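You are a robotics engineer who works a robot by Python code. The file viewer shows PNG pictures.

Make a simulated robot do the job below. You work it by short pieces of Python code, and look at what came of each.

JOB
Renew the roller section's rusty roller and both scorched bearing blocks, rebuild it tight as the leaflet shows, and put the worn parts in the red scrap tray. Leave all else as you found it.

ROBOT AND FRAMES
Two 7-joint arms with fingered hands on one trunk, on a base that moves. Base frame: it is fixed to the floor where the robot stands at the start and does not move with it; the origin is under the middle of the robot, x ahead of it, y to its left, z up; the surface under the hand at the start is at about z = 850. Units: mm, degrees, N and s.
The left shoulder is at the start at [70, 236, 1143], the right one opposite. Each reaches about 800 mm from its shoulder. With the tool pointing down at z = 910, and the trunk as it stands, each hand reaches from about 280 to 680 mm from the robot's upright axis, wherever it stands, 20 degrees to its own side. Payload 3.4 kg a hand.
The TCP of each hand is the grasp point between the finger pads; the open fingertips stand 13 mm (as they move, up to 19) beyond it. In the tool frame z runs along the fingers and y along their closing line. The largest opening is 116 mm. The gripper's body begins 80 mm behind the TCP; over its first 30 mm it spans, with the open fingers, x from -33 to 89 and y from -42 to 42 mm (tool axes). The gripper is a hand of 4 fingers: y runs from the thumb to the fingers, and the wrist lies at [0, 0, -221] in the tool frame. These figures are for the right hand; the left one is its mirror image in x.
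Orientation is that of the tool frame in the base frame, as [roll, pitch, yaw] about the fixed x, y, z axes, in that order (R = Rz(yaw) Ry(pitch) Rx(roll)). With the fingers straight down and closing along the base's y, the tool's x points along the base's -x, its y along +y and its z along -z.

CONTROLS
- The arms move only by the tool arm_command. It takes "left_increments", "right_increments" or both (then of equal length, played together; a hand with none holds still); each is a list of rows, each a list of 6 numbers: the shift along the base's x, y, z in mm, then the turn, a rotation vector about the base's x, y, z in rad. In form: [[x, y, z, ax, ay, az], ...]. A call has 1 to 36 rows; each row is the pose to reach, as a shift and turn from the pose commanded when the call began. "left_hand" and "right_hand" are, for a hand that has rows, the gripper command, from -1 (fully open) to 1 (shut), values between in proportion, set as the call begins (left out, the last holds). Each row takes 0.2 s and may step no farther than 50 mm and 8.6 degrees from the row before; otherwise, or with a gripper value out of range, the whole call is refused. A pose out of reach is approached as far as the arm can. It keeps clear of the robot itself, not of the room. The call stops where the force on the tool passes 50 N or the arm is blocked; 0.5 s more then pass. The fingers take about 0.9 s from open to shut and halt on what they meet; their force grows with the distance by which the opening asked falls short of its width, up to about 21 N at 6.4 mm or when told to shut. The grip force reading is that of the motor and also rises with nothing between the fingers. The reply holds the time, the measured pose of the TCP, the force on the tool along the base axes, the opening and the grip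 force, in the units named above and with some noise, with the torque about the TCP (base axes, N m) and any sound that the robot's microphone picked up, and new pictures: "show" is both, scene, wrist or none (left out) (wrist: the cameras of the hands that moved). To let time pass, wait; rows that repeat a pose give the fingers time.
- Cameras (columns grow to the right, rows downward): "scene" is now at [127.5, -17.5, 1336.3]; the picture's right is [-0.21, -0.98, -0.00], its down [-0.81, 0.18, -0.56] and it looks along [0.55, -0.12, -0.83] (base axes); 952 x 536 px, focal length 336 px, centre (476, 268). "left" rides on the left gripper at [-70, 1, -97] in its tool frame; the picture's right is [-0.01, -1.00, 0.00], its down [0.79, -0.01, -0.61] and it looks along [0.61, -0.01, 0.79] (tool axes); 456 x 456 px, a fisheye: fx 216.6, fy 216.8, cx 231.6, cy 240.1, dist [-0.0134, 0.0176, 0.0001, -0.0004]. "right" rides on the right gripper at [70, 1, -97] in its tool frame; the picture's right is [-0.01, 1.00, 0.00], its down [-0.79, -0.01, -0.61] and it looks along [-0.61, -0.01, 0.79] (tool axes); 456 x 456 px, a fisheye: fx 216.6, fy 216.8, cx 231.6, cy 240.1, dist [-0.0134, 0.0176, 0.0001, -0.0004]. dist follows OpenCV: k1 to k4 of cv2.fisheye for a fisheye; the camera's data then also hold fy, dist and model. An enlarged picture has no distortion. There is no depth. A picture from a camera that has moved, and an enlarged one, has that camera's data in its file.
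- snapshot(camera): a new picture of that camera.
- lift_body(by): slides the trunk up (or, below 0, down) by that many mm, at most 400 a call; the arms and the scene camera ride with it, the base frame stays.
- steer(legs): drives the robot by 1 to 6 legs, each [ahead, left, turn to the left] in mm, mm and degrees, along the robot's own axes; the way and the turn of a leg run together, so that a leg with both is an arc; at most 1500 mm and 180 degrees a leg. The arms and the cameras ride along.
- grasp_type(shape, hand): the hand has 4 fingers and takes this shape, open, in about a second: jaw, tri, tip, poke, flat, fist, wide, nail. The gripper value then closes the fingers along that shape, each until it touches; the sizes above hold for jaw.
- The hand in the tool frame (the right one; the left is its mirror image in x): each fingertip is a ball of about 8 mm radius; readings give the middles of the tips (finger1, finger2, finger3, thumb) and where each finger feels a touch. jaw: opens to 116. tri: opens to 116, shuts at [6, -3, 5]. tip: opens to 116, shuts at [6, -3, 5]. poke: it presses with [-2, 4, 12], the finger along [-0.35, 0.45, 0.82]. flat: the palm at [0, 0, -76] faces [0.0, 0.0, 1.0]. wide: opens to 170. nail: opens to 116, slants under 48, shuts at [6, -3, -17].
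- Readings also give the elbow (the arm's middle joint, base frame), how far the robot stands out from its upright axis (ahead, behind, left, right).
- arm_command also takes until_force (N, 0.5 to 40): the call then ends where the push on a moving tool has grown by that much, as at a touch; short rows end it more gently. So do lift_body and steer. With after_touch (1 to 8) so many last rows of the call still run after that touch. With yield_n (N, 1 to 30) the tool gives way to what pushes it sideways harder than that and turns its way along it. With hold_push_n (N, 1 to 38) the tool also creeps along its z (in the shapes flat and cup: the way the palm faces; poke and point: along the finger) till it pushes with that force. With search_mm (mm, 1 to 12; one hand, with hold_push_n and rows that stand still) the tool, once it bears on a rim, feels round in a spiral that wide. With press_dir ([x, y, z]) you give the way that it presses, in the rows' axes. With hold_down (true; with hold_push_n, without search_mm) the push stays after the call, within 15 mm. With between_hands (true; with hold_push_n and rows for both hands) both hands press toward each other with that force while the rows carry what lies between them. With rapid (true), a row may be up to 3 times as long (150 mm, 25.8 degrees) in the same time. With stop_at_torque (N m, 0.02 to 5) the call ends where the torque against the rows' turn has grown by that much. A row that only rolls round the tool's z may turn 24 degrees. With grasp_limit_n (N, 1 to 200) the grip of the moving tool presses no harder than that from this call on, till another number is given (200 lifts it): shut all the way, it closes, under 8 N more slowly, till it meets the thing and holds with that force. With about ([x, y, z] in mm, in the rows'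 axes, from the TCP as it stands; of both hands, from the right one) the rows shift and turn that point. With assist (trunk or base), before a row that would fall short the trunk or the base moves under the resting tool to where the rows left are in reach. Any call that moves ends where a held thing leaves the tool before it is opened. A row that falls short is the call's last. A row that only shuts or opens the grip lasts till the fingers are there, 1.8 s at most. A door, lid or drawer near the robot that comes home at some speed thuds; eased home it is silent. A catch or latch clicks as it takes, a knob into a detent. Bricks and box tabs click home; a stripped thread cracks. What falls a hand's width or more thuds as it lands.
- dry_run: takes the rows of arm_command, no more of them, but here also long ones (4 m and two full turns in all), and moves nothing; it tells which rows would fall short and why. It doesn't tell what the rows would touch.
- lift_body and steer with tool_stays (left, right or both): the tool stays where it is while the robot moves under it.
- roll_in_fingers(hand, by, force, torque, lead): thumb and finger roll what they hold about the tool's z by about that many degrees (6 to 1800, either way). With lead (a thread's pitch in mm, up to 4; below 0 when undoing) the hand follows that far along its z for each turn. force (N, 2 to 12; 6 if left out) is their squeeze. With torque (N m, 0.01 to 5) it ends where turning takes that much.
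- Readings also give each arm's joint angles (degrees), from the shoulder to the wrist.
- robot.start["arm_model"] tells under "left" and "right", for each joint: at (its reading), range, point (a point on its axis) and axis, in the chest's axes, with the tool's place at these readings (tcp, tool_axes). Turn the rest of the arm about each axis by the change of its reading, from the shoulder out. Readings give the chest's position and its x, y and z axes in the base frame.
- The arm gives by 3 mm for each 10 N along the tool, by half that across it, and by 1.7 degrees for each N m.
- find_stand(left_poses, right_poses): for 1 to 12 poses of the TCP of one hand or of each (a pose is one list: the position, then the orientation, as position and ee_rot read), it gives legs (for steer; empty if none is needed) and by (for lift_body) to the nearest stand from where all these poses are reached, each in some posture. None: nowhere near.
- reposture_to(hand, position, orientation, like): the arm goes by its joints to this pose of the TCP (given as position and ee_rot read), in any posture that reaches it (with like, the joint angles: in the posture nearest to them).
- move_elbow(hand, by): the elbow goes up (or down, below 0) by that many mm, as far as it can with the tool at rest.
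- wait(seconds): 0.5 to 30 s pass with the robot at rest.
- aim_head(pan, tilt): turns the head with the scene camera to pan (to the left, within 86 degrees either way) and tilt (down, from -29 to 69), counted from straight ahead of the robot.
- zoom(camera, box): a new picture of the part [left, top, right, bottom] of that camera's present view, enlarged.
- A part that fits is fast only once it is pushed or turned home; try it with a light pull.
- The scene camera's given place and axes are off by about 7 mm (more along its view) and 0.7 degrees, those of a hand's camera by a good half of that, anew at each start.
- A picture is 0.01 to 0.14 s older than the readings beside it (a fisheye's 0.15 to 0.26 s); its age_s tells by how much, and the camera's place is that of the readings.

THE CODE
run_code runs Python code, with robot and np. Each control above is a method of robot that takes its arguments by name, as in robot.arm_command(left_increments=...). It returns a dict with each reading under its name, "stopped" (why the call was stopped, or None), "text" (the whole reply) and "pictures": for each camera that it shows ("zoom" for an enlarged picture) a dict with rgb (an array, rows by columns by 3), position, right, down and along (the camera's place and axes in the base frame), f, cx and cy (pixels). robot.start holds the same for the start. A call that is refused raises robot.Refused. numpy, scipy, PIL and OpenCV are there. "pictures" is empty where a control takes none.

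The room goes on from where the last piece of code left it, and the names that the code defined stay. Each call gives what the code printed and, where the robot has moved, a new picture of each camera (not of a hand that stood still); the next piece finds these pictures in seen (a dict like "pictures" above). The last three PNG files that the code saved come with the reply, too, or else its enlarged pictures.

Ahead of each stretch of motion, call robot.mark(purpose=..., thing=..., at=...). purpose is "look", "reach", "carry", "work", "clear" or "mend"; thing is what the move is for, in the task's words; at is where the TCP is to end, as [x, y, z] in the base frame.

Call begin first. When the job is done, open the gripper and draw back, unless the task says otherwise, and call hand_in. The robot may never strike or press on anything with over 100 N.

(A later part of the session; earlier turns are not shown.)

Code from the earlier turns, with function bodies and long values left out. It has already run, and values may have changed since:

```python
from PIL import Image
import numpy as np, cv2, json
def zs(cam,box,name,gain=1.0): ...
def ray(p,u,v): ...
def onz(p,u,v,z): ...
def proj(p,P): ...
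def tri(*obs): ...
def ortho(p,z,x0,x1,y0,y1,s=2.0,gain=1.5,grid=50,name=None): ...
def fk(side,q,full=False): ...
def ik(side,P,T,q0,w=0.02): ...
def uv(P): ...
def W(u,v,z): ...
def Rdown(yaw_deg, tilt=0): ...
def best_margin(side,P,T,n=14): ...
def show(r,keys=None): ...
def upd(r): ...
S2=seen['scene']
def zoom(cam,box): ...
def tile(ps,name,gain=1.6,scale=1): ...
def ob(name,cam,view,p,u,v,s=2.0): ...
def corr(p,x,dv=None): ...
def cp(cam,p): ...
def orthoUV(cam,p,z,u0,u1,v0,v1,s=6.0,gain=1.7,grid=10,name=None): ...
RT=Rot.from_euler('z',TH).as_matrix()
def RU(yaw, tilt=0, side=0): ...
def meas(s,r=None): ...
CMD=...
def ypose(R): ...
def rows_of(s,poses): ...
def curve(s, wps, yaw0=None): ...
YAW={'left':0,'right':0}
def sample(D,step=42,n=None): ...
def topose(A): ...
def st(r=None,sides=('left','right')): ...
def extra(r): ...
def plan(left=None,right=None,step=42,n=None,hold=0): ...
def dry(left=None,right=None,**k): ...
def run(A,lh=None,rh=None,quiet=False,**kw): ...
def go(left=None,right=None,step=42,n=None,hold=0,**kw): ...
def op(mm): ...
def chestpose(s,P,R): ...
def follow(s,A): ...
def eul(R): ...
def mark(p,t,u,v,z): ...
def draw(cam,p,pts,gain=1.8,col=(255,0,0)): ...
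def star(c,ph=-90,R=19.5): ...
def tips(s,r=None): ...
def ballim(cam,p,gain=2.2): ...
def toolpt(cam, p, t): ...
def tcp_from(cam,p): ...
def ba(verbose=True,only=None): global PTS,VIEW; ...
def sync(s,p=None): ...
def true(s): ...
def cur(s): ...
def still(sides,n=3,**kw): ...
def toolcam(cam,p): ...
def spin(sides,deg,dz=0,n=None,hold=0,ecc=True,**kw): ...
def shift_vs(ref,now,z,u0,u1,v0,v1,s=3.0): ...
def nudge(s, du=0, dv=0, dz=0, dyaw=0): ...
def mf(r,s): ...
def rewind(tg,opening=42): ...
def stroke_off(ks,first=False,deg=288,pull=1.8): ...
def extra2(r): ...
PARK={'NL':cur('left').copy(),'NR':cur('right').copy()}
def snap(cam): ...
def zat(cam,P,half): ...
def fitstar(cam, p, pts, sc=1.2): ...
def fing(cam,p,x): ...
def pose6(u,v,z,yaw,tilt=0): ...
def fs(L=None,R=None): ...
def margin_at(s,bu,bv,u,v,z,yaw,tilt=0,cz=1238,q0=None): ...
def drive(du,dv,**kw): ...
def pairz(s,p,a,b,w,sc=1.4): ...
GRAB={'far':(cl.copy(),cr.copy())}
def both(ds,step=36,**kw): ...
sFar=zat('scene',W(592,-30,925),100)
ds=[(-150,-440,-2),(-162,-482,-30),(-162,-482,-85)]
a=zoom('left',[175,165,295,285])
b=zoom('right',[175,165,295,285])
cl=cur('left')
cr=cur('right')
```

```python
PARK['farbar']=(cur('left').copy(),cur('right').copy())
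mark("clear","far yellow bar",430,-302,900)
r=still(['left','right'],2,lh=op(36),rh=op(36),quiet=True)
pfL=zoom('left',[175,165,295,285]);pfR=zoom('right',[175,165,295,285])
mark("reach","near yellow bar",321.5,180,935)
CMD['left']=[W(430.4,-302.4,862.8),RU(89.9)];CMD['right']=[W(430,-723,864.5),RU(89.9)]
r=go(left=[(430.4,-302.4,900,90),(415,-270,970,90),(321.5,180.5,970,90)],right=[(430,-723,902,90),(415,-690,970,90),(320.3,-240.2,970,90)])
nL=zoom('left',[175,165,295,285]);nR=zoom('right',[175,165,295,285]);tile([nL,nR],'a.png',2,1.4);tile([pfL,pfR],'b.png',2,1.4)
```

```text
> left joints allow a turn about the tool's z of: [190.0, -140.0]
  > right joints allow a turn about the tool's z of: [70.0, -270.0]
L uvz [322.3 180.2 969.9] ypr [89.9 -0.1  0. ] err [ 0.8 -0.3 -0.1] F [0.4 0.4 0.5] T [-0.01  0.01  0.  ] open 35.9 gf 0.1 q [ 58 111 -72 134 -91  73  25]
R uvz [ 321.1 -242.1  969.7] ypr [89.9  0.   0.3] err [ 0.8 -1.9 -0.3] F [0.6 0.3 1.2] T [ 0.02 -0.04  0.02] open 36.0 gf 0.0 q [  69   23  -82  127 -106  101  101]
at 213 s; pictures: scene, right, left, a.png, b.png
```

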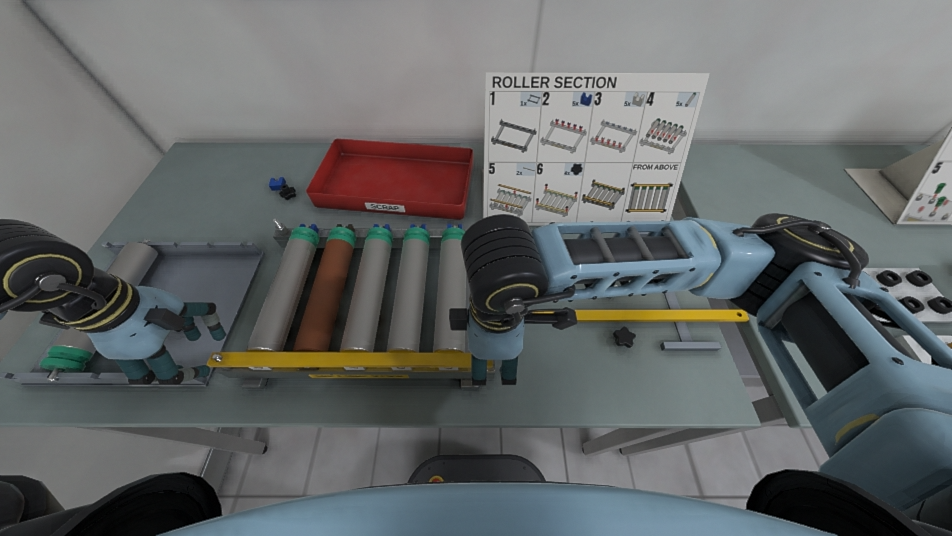

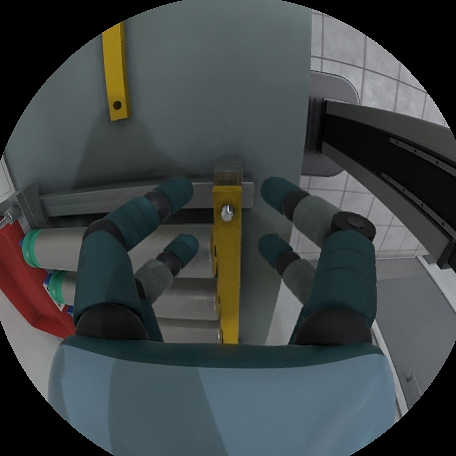

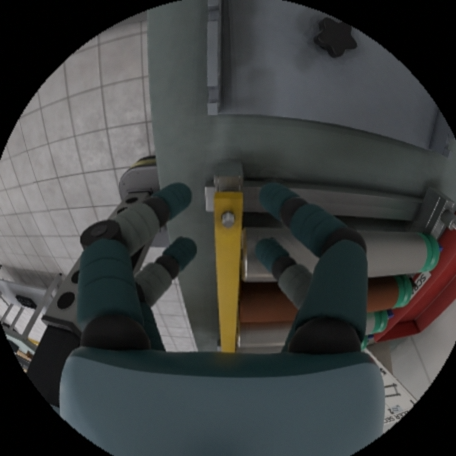

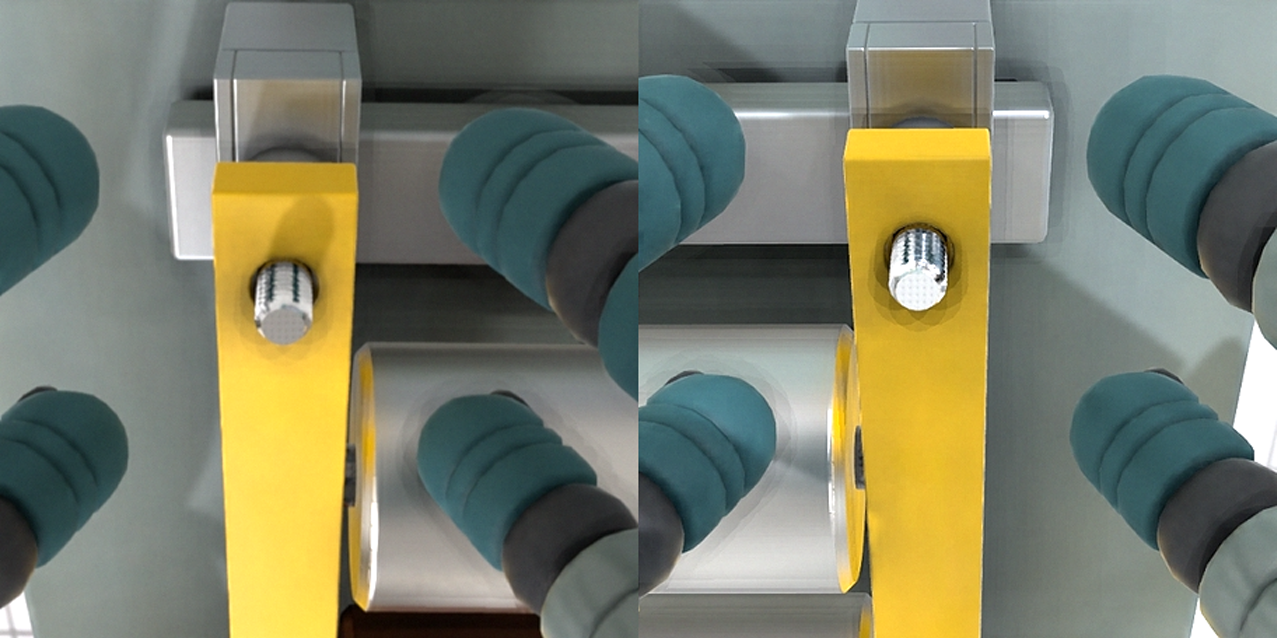

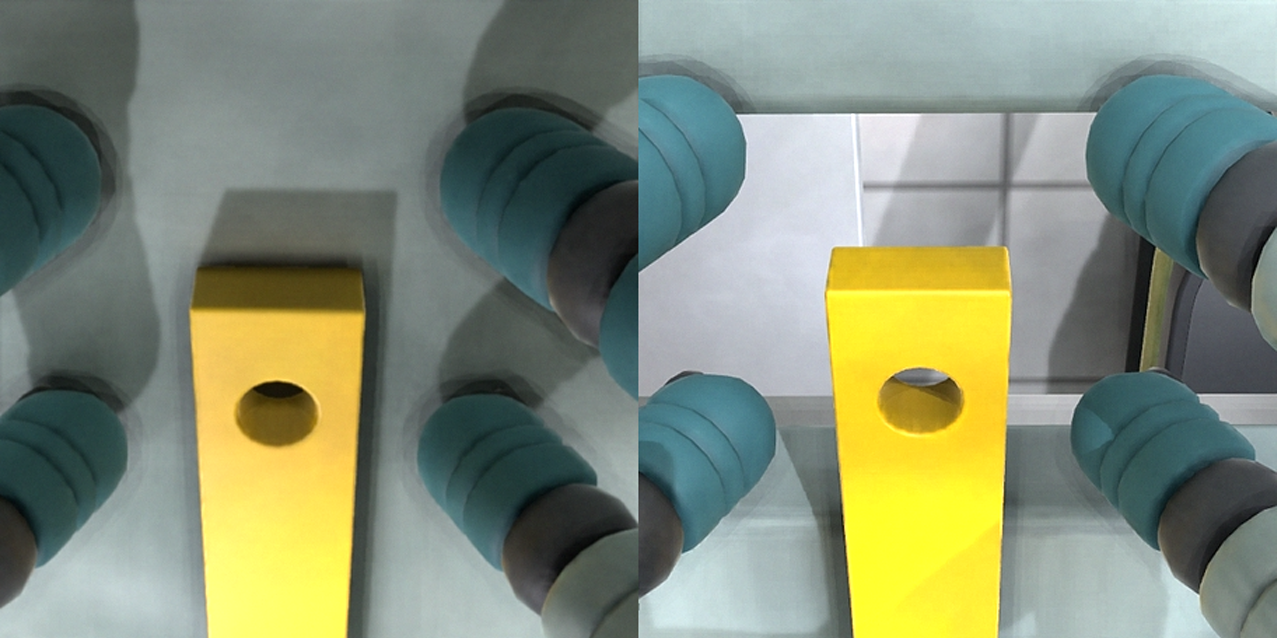

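```python
print('parked',pairz('left',pfL,(190,310),(365,311),20),pairz('right',pfR,(825-638,291),(1013-638,291),20))
a=pairz('left',nL,(212,193),(358,194),20);b=pairz('right',nR,(845-638,161),(991-638,160),20);print(a,b)
a=onz(toolcam('left',nL),285/1.4,193.5/1.4,37);b=onz(toolcam('right',nR),(918-638)/1.4,160.5/1.4,37);print(a.round(1),b.round(1))
def toolshift(s,d): return RT.T@(CMD[s][1]@np.array(d,float))
dl=toolshift('left',[a[0]+2.4,a[1],0]);dr=toolshift('right',[b[0]-4.4,b[1],0]);print(dl,dr)
cl=cur('left');cr=cur('right')
r=go(left=[(cl[0]+dl[0],cl[1]+dl[1],955,90),(cl[0]+dl[0],cl[1]+dl[1],935,90)],right=[(cr[0]+dr[0],cr[1]+dr[1],955,90),(cr[0]+dr[0],cr[1]+dr[1],935,90)],step=16,quiet=True)
gnL=zoom('left',[175,165,295,285]);gnR=zoom('right',[175,165,295,285])
r=still(['left','right'],1,lh=1,rh=1,grasp_limit_n=18)
GRAB['near']=(cur('left').copy(),cur('right').copy())
tile([gnL,gnR],'a.png',2,1.4)
```

```text
parked [-3.1 -0.5  4.5] [5.4 0.  0.2]
[-2.5 -0.9 34.9] [ 2.6 -0.8 39.2]
[-1.4 -0.8 37. ] [ 3.5 -0.7 37. ]
[ 0.83483404 -0.9983513   0.        ] [0.74489931 0.85089471 0.        ]
  > left_mean force: [0.0, 0.09, 0.02]
  > left_touch: [-, [19.3, 9.2, 5.1], [19.6, -11.2, 4.0], -]
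  > right_mean force: [0.01, -0.01, 0.07]
  > right_touch: [-, [-18.6, 9.9, 3.9], [-19.0, -9.3, 3.1], -]
  > left joints allow a turn about the tool's z of: [200.0, -140.0]
  > right joints allow a turn about the tool's z of: [80.0, -270.0]
L uvz [321.9 180.6 934.9] ypr [89.9 -0.1  0. ] err [-0.4  1.1 -0.1] F [-0.3 -0.1  0.3] T [ 0.02 -0.02  0.  ] open 3.6 gf 18.3 q [ 54 108 -76 132 -96  68  27]
R uvz [ 321.5 -240.5  934.3] ypr [89.9  0.   0.2] err [ 0.4 -1.2 -0.7] F [ 0.   0.2 -0.9] T [-0.01  0.02  0.01] open 3.8 gf 18.3 q [  66   24  -86  125 -112   97   99]
at 217 s; pictures: scene, right, left, a.png
```

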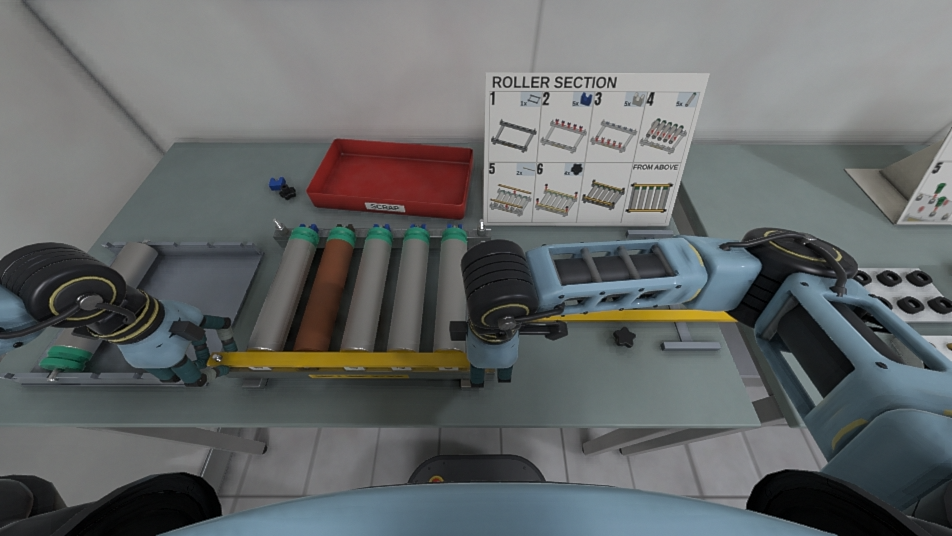

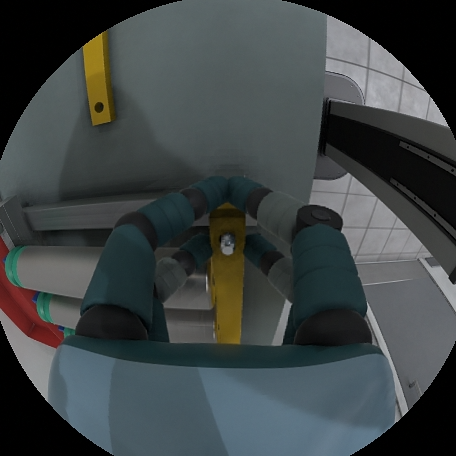

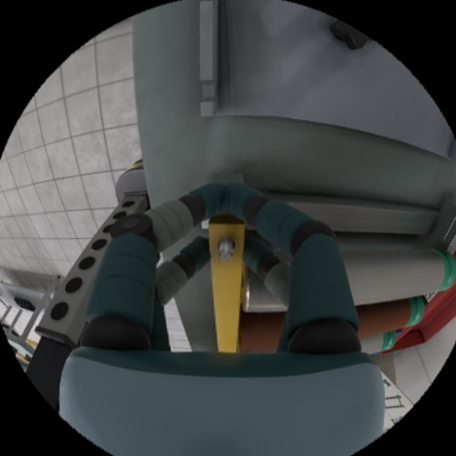

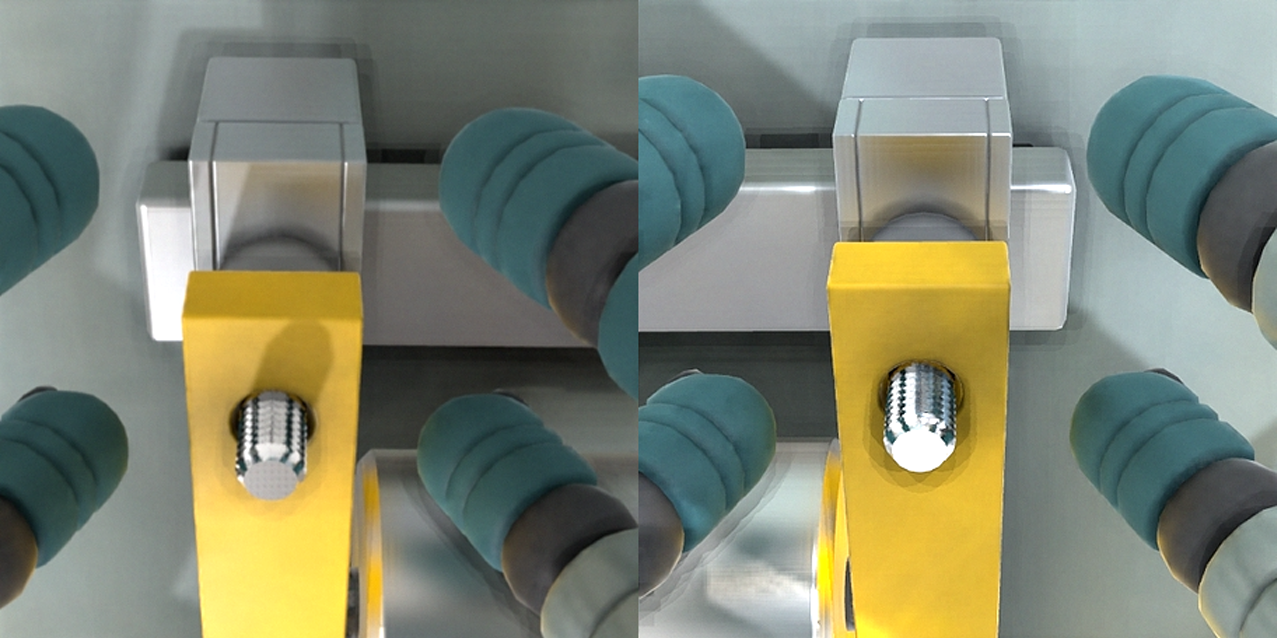

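```python
mark("carry","near yellow bar",312,-304,863)
r=both([(0,0,34)],step=6,hold=1,until_force=12)
hnL=zoom('left',[175,165,295,285]);hnR=zoom('right',[175,165,295,285])
if not r['stopped']:
    r=both([(-9,-455,0),(-10,-484,-28),(-10,-484,-90)],step=30,quiet=True)
    r=both([(0,0,-18)],step=3,hold=2,until_force=3)
tile([hnL,hnR],'a.png',2,1.4)
```

```text
> left_touch: [-, [19.2, 9.2, 5.2], [18.7, -10.9, 3.9], -]
  > right_touch: [-, [-19.2, 10.2, 4.2], [-19.2, -10.5, 4.0], -]
  > left joints allow a turn about the tool's z of: [190.0, -140.0]
  > right joints allow a turn about the tool's z of: [70.0, -270.0]
L uvz [324.5 180.2 968. ] ypr [89.9 -0.1  0. ] err [ 2.2  0.7 -1. ] F [-0.3 -0.3 -1.5] T [-0.01 -0.   -0.02] open 3.6 gf 18.8 q [ 59 110 -73 134 -91  74  25]
R uvz [ 321.2 -239.3  966.4] ypr [89.9  0.   0.2] err [ 0.1  0.  -2.6] F [-0.2  1.3 -1.3] T [-0.07  0.    0.02] open 3.8 gf 17.6 q [  70   23  -83  126 -106  100  101]
STOPPED: stopped in row 8 (right hand): the force on the tool changed by as much as was asked; the commanded pose now lies on the row's line, as far along as the tool got
  > left_touch: [-, [19.3, 9.3, 4.9], [18.6, -11.0, 4.3], -]
  > right_touch: [-, [-19.2, 9.8, 3.8], [-19.3, -9.8, 4.3], -]
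  > left joints allow a turn about the tool's z of: [220.0, -120.0]
  > right joints allow a turn about the tool's z of: [90.0, -260.0]
  > stopped in row 8 (right hand): the force on the tool changed by as much as was asked; the commanded pose now lies on the row's line, as far along as the tool got
L uvz [322.9  68.9 955.2] ypr [89.9 -0.1 -0.5] err [0. 0. 0.] F [ 0.5 -3.8 -0.1] T [-0.01  0.02 -0.03] open 3.6 gf 17.9 q [  55   94  -69  144 -100   80   51]
R uvz [ 318.5 -373.5  957.3] ypr [90.1 -0.   0.5] err [0. 0. 0.] F [ 0.9  3.8 -0.4] T [-0.01 -0.03 -0.03] open 3.9 gf 18.1 q [  65   57  -80  143 -107   93   84]
at 223 s; pictures: scene, right, left, a.png
```

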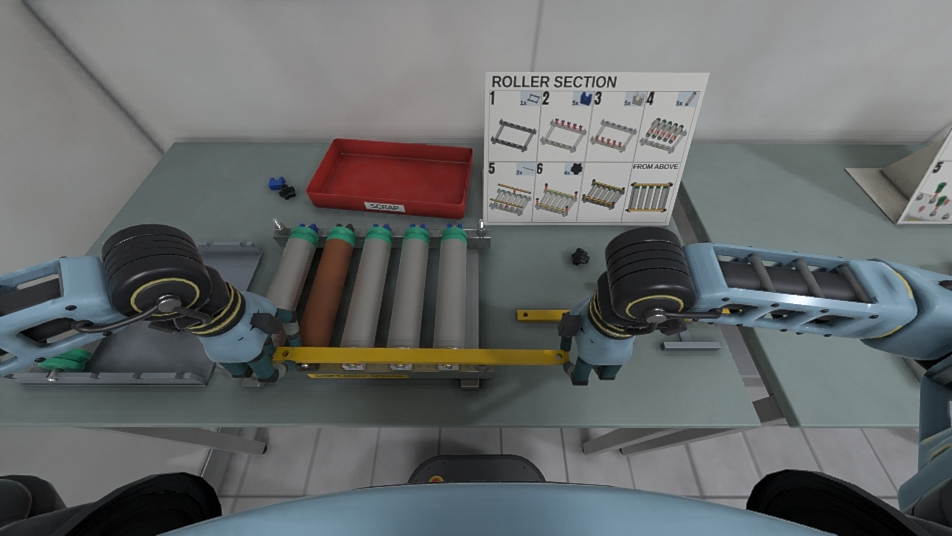

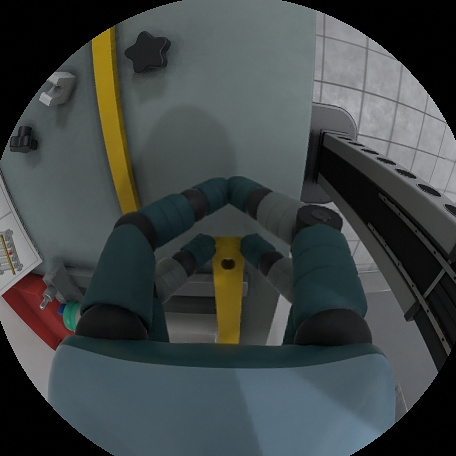

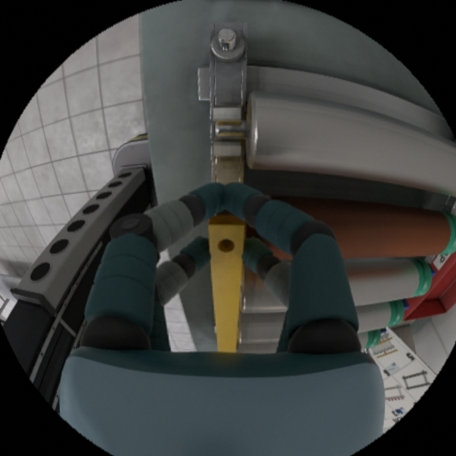

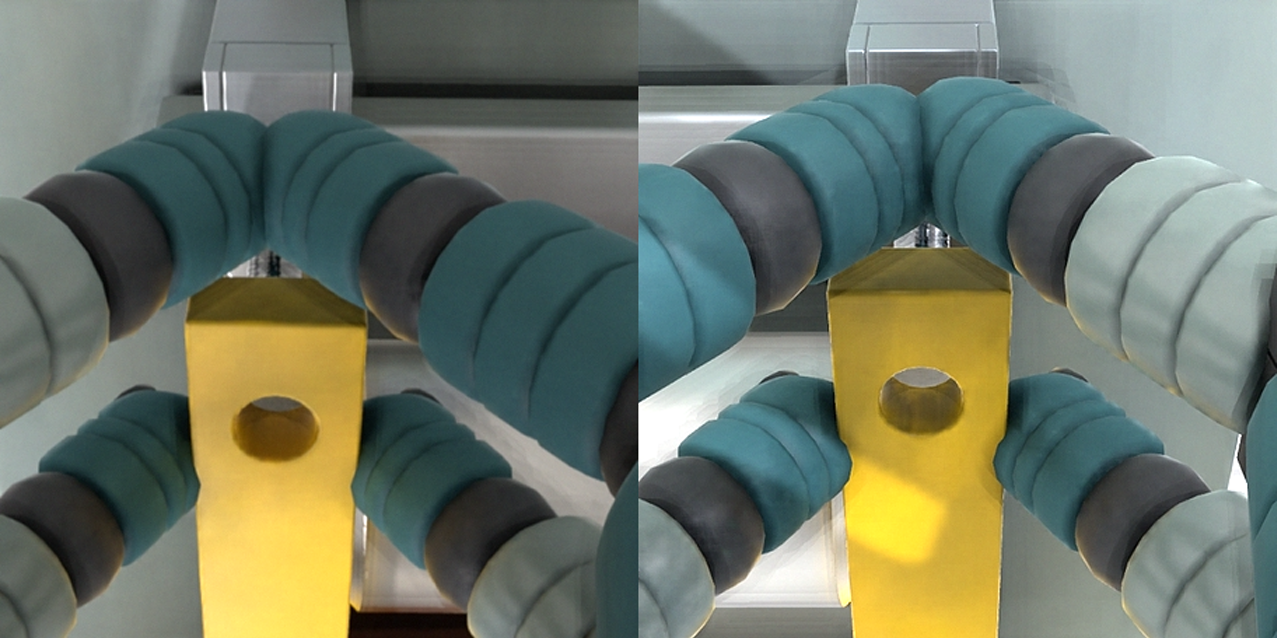

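```python
print(r['text'])
a=zoom('left',[175,165,295,285]);b=zoom('right',[175,190,295,310]);tile([a,b],'a.png',2,1.4)
c=zat('scene',W(320,-280,945),45);tile([c],'b.png',1.8,1.2)
gl,gr=a,b
```

```text
time_s: 222.5
left_position: [323.5, -66.1, 955.2]
left_ee_rot: [179.9, -0.5, -113.7]
left_wrist_force: [-1.1, -3.7, -0.1]
left_torque: [0.0, 0.02, -0.03]
left_opening: 3.6
left_grasp_force: 17.9
left_shape: tri
left_fingertips: [[-18.0, 4.9, 4.0], [18.9, 14.3, 4.8], [19.3, -15.7, 4.0], [-19.7, -5.2, 2.9]]
left_touch: [-, [19.3, 9.3, 4.9], [18.6, -11.0, 4.3], -]
left_joint angles: [54.9, 93.6, -69.4, 144.1, -100.2, 79.6, 51.4]
left_elbow: [218.6, 216.1, 1233.3]
right_position: [142.3, -469.8, 957.3]
right_ee_rot: [180.0, 0.5, -113.5]
right_wrist_force: [2.3, 3.1, -0.4]
right_torque: [-0.02, -0.02, -0.03]
right_opening: 3.9
right_grasp_force: 18.1
right_shape: jaw
right_fingertips: [[18.7, 5.1, 5.2], [-18.5, 15.4, 3.9], [-18.7, -14.7, 4.0], [18.2, -4.2, 2.3]]
right_touch: [-, [-19.2, 9.8, 3.8], [-19.3, -9.8, 4.3], -]
right_joint angles: [65.2, 57.1, -80.2, 143.2, -106.9, 93.2, 84.4]
right_elbow: [-31.5, -718.1, 1164.5]
left joints allow a turn about the tool's z of: [220.0, -120.0]
right joints allow a turn about the tool's z of: [90.0, -260.0]
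trunk travel left (down, up): [-740.0, 200.0]
robot x, y, heading: [-62.3, -219.4, -23.5]
stands out: [346.0, 263.0, 577.0, 514.0]
chest position: [-59.6, -218.7, 1233.6]
chest axes: [[0.917, -0.3989, -0.0017], [0.3989, 0.917, -0.0008], [0.0019, 0.0, 1.0]]
head pan, tilt: [0.0, 56.1]
stopped in row 8 (right hand): the force on the tool changed by as much as was asked; the commanded pose now lies on the row's line, as far along as the tool got
at 223 s; pictures: a.png, b.png
```

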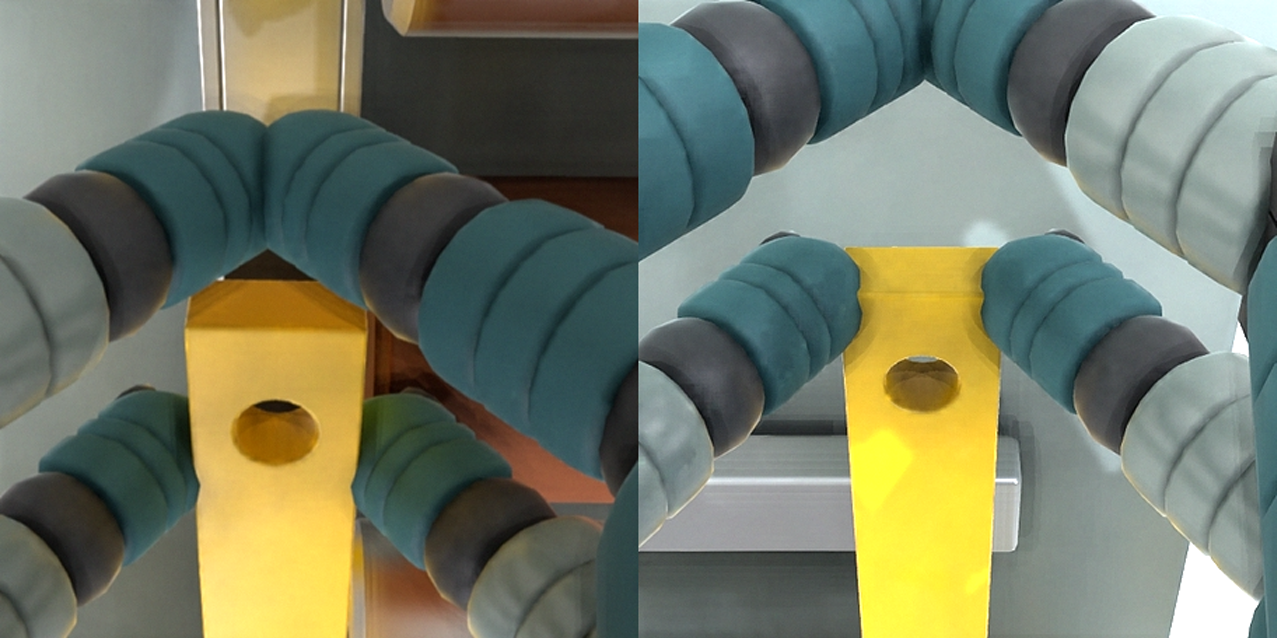

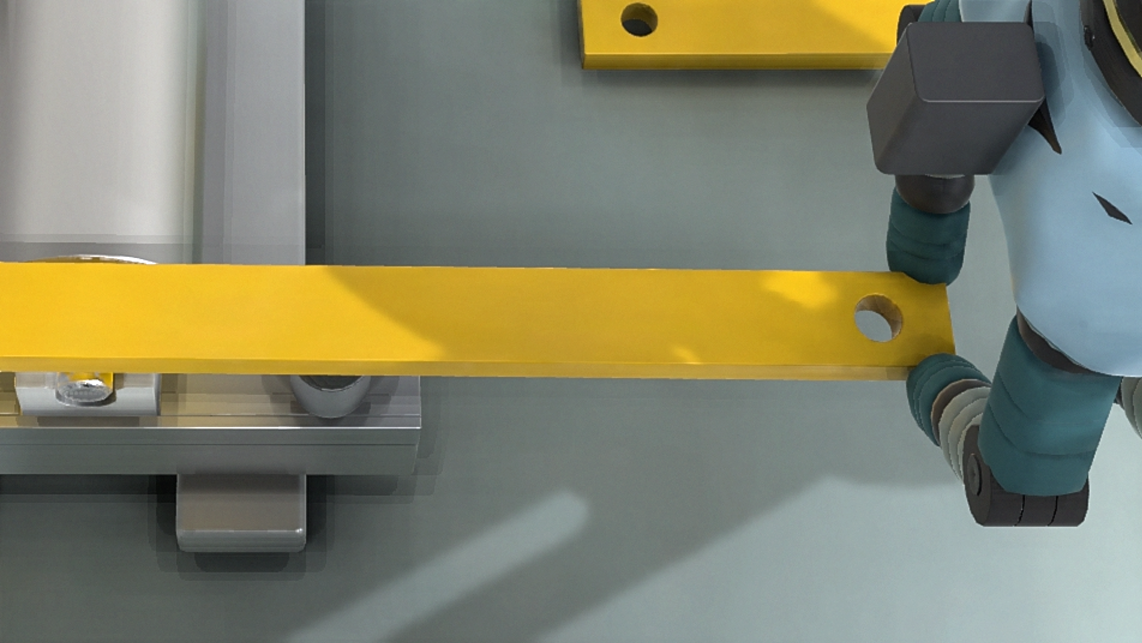

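```python
def notes(r):
    std=('time_s','left_','right_','trunk travel','robot x','stands out','chest ','head pan','left joints','right joints')
    for l in r['text'].split('\n'):
        if not l.startswith(std) and l!=r['stopped']: print('  >>',l)
def run(A,lh=None,rh=None,quiet=False,**kw):
    args={s+'_increments':rows_of(s,topose(a)) for s,a in A.items()}
    if lh is not None: args['left_hand']=float(lh)
    if rh is not None: args['right_hand']=float(rh)
    r=upd(robot.arm_command(**args,**kw))
    soft=any(k in kw for k in('hold_push_n','yield_n'))
    r['off']=False
    for s,a in A.items():
        far=np.linalg.norm(meas(s,r)[0]-W(*a[-1,:3]))>7
        if far and not r['stopped'] and not soft: print('OFF TARGET',s);r['off']=True
        if r['stopped'] or soft or far:
            CMD[s]=list(meas(s,r));y=ypose(CMD[s][1])[0]
            c=a[:,3];k=np.argmin(np.abs((c-y+180)%360-180));YAW[s]=y+360*round((c[k]-y)/360)
        else: CMD[s]=list(topose(a[-1:])[0]);YAW[s]=a[-1,3]
    if r['stopped']: print('STOPPED:',r['stopped'])
    notes(r)
    if not quiet:
        for s in A:
            for k in('_mean force','_touch'):
                if s+k in r: print('  ',s+k,r[s+k] if k=='_touch' else mf(r,s))
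        st(r,list(A))
    return r
def dry(left=None,right=None,**k):
    A=plan(left,right,**k)
    r=robot.dry_run(**{s+'_increments':rows_of(s,topose(a)) for s,a in A.items()});t=r['text'].split('\n')
    print(len(list(A.values())[0]),'rows:',[l for l in t if 'fingertips at' not in l]);return t[0].startswith('every row is in reach')
mark("mend","near yellow bar",318.5,-352.5,955)
cr=cur('right')
r=go(right=[(cr[0],cr[1]+2,cr[2]-4,90)],step=2,hold=3)
print(mf(r,'left'))
```

```text
right_mean force [0.3 2.5 7.7]
   right_touch [None, [-18.5, 10.3, 3.9], [-19.0, -10.2, 4.1], None]
R uvz [ 320.4 -373.1  955.1] ypr [90. -0. -0.] err [ 1.9 -1.6  1.8] F [-0.5  2.5  8.5] T [ 0.15 -0.02  0.01] open 3.9 gf 17.8 q [  65   56  -80  143 -107   94   85]
[ 0.3 -3.3  2.8]
at 224 s; pictures: scene
```

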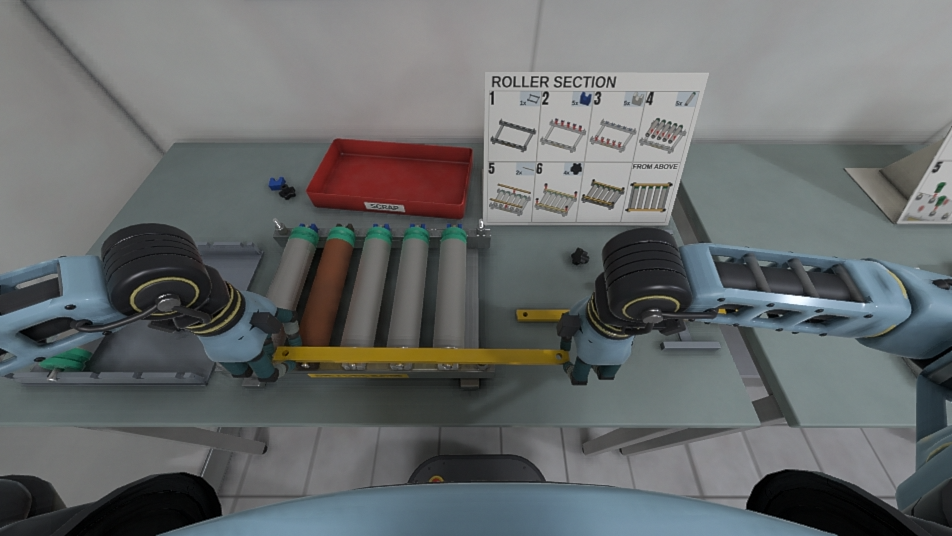

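```python
h=onz(toolcam('right',gr),(921-638)/1.4,384/1.4,1.5);h0=onz(toolcam('right',hnR),(921-638)/1.4,400/1.4,1.5);print(h,h0)
cr=cur('right');dv=-(h[0]-h0[0])
A={'right':np.array([[cr[0],cr[1],cr[2]+2,90,0,0],[cr[0],cr[1],cr[2]+2.5,90,0,0],[cr[0]+0.5,cr[1]+dv*0.6-1,cr[2]+2.5,90,0,0],[cr[0]+0.8,cr[1]+dv-2,cr[2]+2.5,90,0,0]])}
r=run(A,rh=op(30))
b=zoom('right',[175,165,295,285])
r=still(['right'],1,rh=1,grasp_limit_n=18)
b2=zoom('right',[175,165,295,285]);tile([b,b2],'a.png',2,1.4)
print(cur('left'),cur('right'))
```

```text
[-29.64607365  -0.43140877   1.5       ] [-10.11199466  -0.07918356   1.5       ]
R uvz [ 318.7 -356.4  953.4] ypr [89.9 -0.1 -0.4] err [-0.6 -2.4 -2.4] F [-0.5  1.1 -1.1] T [0.02 0.01 0.01] open 29.9 gf 0.1 q [  65   51  -81  141 -108   96   88]
   right_mean force [-0.3  0.2 -0.1]
   right_touch [None, [-18.7, 9.6, 4.2], [-19.1, -9.4, 4.1], None]
R uvz [ 318.7 -356.3  953.1] ypr [89.9 -0.1 -0.4] err [-0.6 -2.3 -2.7] F [ 0.  -0.3 -1.9] T [ 0.01 -0.03  0.  ] open 1.9 gf 17.9 q [  65   51  -81  141 -108   96   88]
[ 3.22906414e+02  6.89413356e+01  9.55200000e+02  8.99000037e+01
 -1.00872501e-01 -4.99824712e-01] [ 319.28239191 -354.00346402  955.8          90.           -0.
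   -0.        ]
at 227 s; pictures: scene, right, a.png
```

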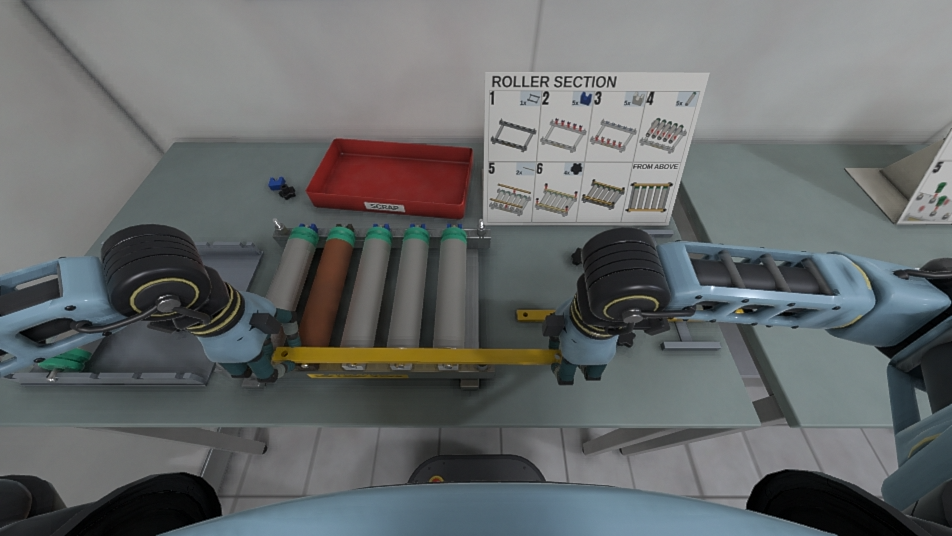

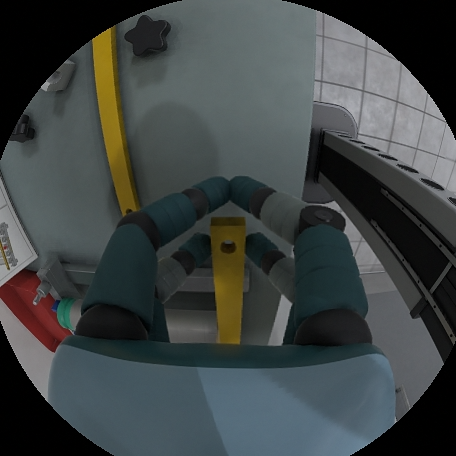

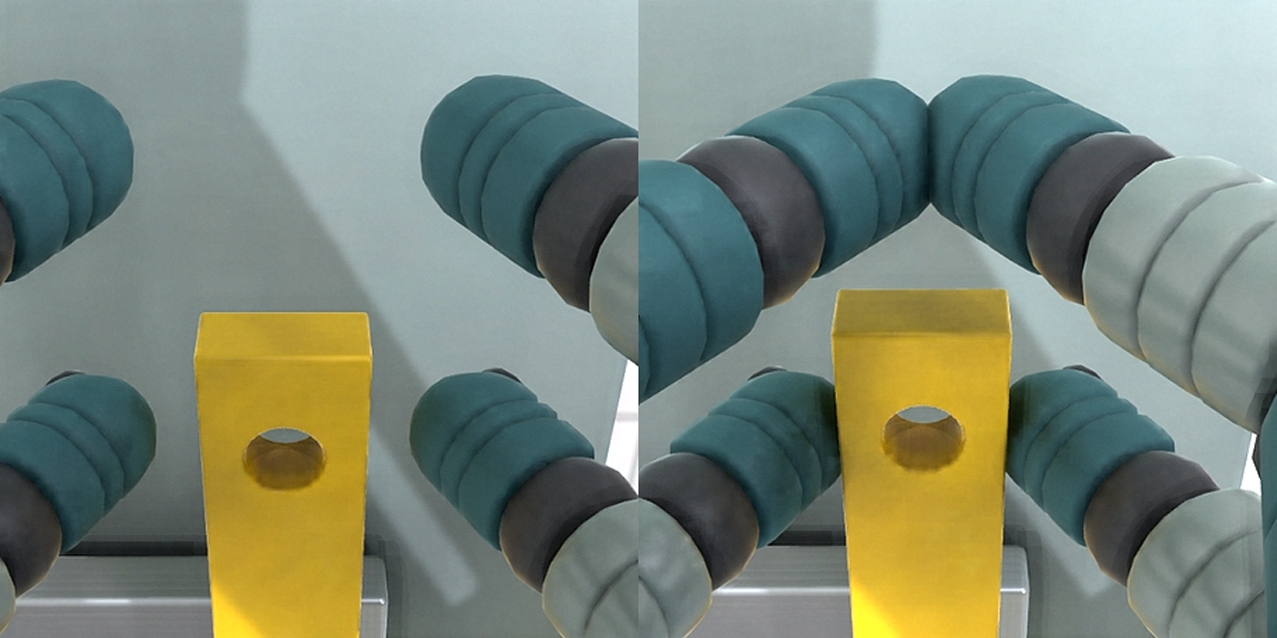

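```python
CMD['right']=[W(318.8,-356.2,953.3),RU(90)]
cl=cur('left');cr=cur('right')
ds=[(12,0,16,0,0,0.2),(55,-70,18,0,0,0.4),(45,-250,18,0,0,0.5),(-7,-362,12,0,0,0.5),(-9,-371,-20,0,0,0.5),(-9,-371,-76,0,0,0.5)]
L=[tuple(cl+np.array(d)) for d in ds];R=[tuple(cr+np.array(d)*[1,1,1,0,0,0]) for d in ds]
mark("carry","near yellow bar",313,-302,863)
if dry(left=L,right=R,step=30):
    r=go(left=L,right=R,step=30)
    a=zoom('left',[175,165,295,285]);b=zoom('right',[175,165,295,285]);tile([a,b],'a.png',2,1.4)
```

```text
18 rows: ['every row is in reach']
   left_touch [None, [18.9, 8.7, 4.6], [19.7, -10.8, 4.7], None]
   right_touch [None, [-18.9, 9.7, 4.6], [-19.1, -10.3, 3.7], None]
L uvz [ 314.  -301.3  879.8] ypr [89.8 -0.1  0.3] err [0.1 0.8 0.6] F [-0.8 -0.6 -0.4] T [ 0.03 -0.01  0.  ] open 3.6 gf 17.4 q [  65    4  -95  105 -116   90  101]
R uvz [ 311.1 -727.1  877.2] ypr [89.9 -0.2 -0.3] err [ 1.3  0.1 -0.1] F [-0.9 -0.1 -1.1] T [-0.04 -0.01 -0.01] open 2.0 gf 17.9 q [ 58 108 -91 115 -95  58   8]
at 232 s; pictures: scene, right, left, a.png
```

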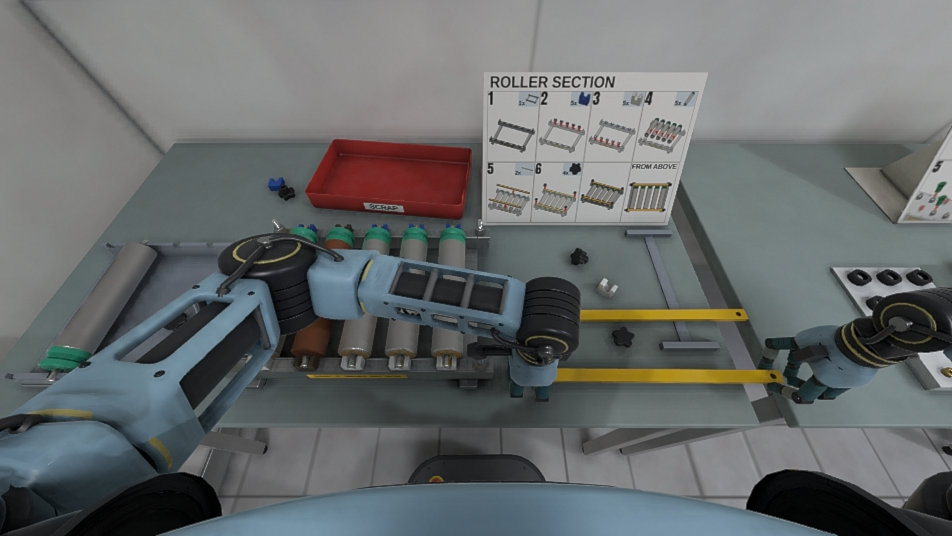

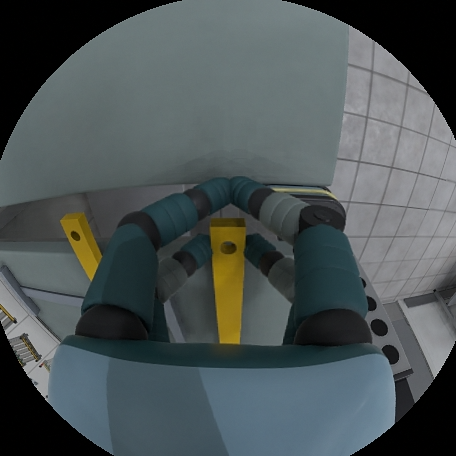

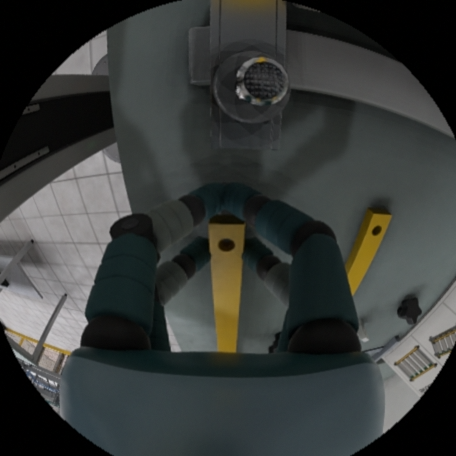

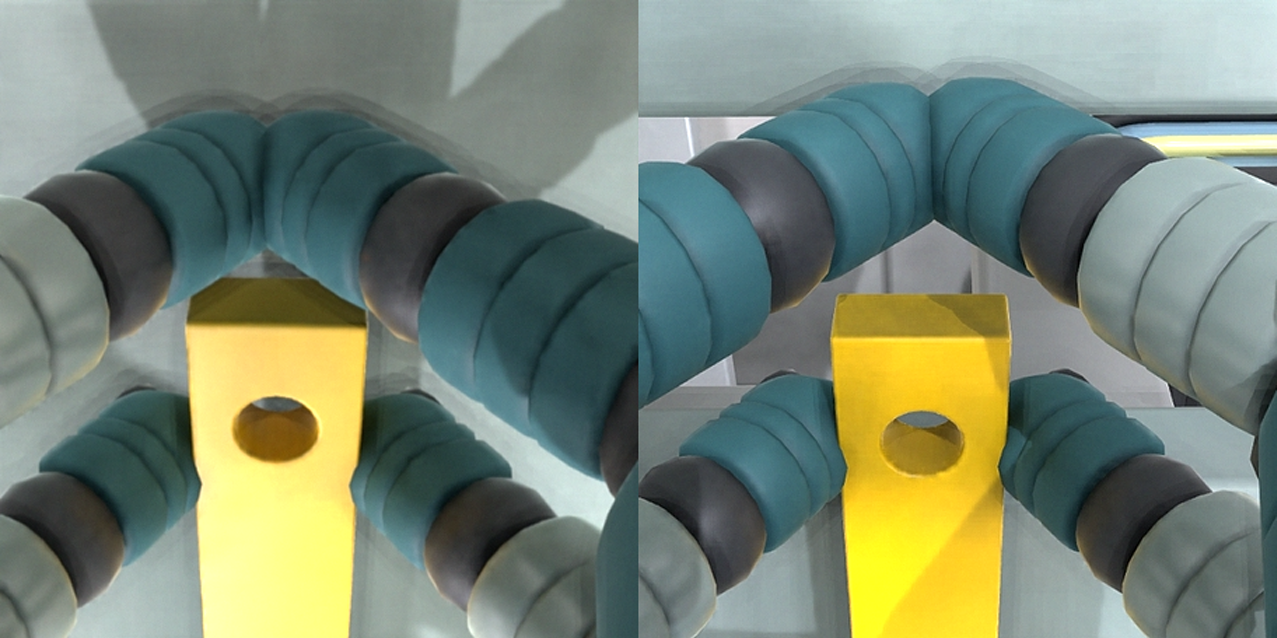

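```python
cl=cur('left');cr=cur('right')
r=go(left=[(*cl[:2],861.5,90)],right=[(*cr[:2],862.3,90)],step=3,hold=2,until_force=3)
```

```text
STOPPED: stopped in row 9 (left hand): the force on the tool changed by as much as was asked; the commanded pose now lies on the row's line, as far along as the tool got
   left_mean force [ 0.6 -0.4  2.6]
   left_touch [None, [19.3, 10.6, 6.1], [18.8, -11.3, 4.3], None]
   right_mean force [-0.1 -0.5 -0.4]
   right_touch [None, [-19.7, 10.7, 4.0], [-19.5, -10.7, 3.9], None]
L uvz [ 314.  -303.4  863. ] ypr [89.8 -0.1  0.2] err [0. 0. 0.] F [0.9 0.1 1. ] T [-0.06  0.03  0.01] open 3.6 gf 18.0 q [  64    4  -97  103 -118   88  101]
R uvz [ 311.4 -725.6  862.7] ypr [90.  -0.  -0.4] err [0. 0. 0.] F [-0.1  0.5  1.3] T [-0.04  0.02 -0.03] open 1.9 gf 17.5 q [ 57 106 -92 113 -96  56   9]
at 235 s; pictures: scene, right, left
```

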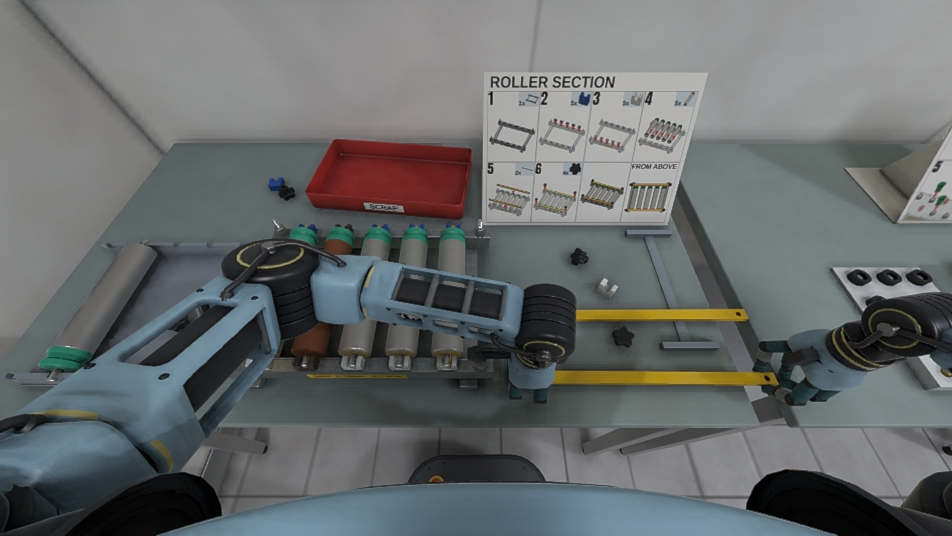

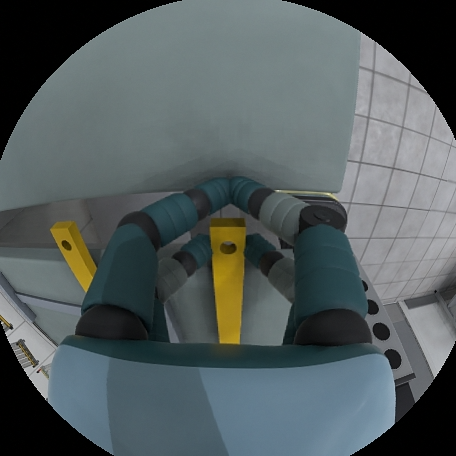

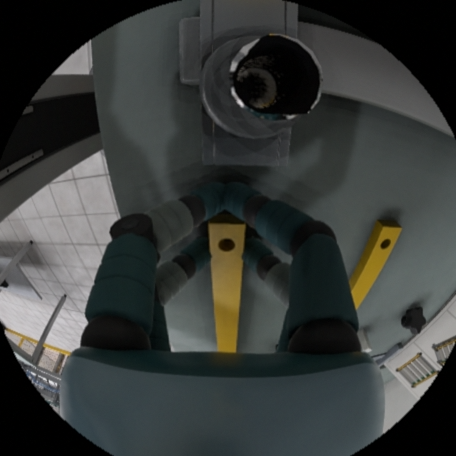

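```python
PARK['nearbar']=(cur('left').copy(),cur('right').copy())
im=orthoUV('scene',sFar,912,470,500,-240,180,s=3,grid=10,gain=1.8)
im2=orthoUV('scene',S2,912,470,500,-240,180,s=3,grid=10,gain=1.8)
Image.fromarray(np.vstack([im,im2])).save('a.png')
def edges(p,u,z=912):
    im=orthoUV('scene',p,z,u-5,u+5,-240,180,s=5,grid=0,gain=1).astype(float).mean(0)
    g=np.linalg.norm(np.gradient(cv2.GaussianBlur(im[None],(0,0),1.5)[0],axis=0),axis=1)
    from scipy.signal import find_peaks
    pk,_=find_peaks(g,height=2.5,distance=15);return (180-pk/5).round(1)
print(edges(sFar,485),uv(cp('scene',sFar)['position']));print(edges(S2,485),uv(cp('scene',S2)['position']))
```

```text
[ 9.160e+01  7.580e+01  1.900e+01 -2.000e-01 -5.440e+01 -1.280e+02
 -1.510e+02 -1.876e+02 -2.022e+02 -2.254e+02] [ 155.8 -218.  1437.3]
[ 151.    93.    70.2   -4.4  -55.8  -78.8 -130.6 -153.  -211. ] [ 128.5  -27.9 1444.9]
at 235 s; pictures: a.png
```

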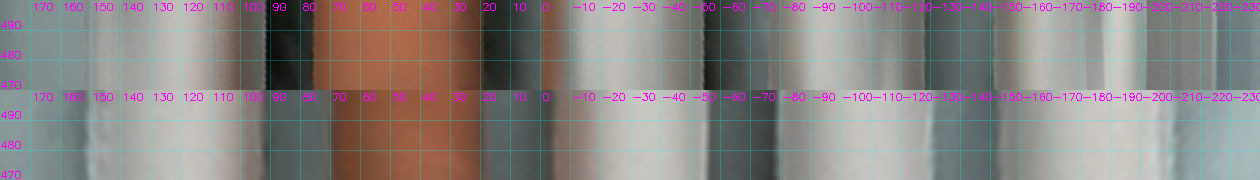

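```python
mark("clear","near yellow bar",314,-303,900)
r=still(['left','right'],2,lh=op(36),rh=op(36),quiet=True)
pnL=zoom('left',[175,165,295,285]);pnR=zoom('right',[175,165,295,285])
mark("reach","rusty roller",456.5,46.5,917)
CMD['left']=[W(314,-302.8,862.8),RU(89.8)];CMD['right']=[W(311.3,-726.3,862.7),RU(90)]
L=[(314,-302.8,900,90),(335,-275,975,80),(456.5,46.5,972,0)];R=[(311.3,-726.3,902,90),(335,-690,975,90),(365,-420,985,90),(335,-230,985,90)]
if dry(left=L,right=R):
    r=go(left=L,right=R,lh=op(54))
    a=zoom('left',[140,60,320,240]);tile([a],'a.png',2,1.6);rl=a
    tile([pnL,pnR],'b.png',2,1.4)
```

```text
16 rows: ['every row is in reach']
L uvz [458.4  48.1 972.3] ypr [ 0.2  0.  -0.1] err [1.9 1.6 0.3] F [ 0.4 -0.2  0. ] T [-0.   -0.02  0.01] open 53.7 gf 0.1 q [ 76  67 -81 115 -97  88 -42]
R uvz [ 333.4 -232.3  987.8] ypr [90.  -0.2 -0.4] err [-1.6 -2.3  2.8] F [-0.3  0.1 -0.7] T [0.03 0.03 0.  ] open 35.9 gf 0.0 q [  73   21  -82  123 -102  101  100]
at 241 s; pictures: scene, right, left, a.png, b.png
```

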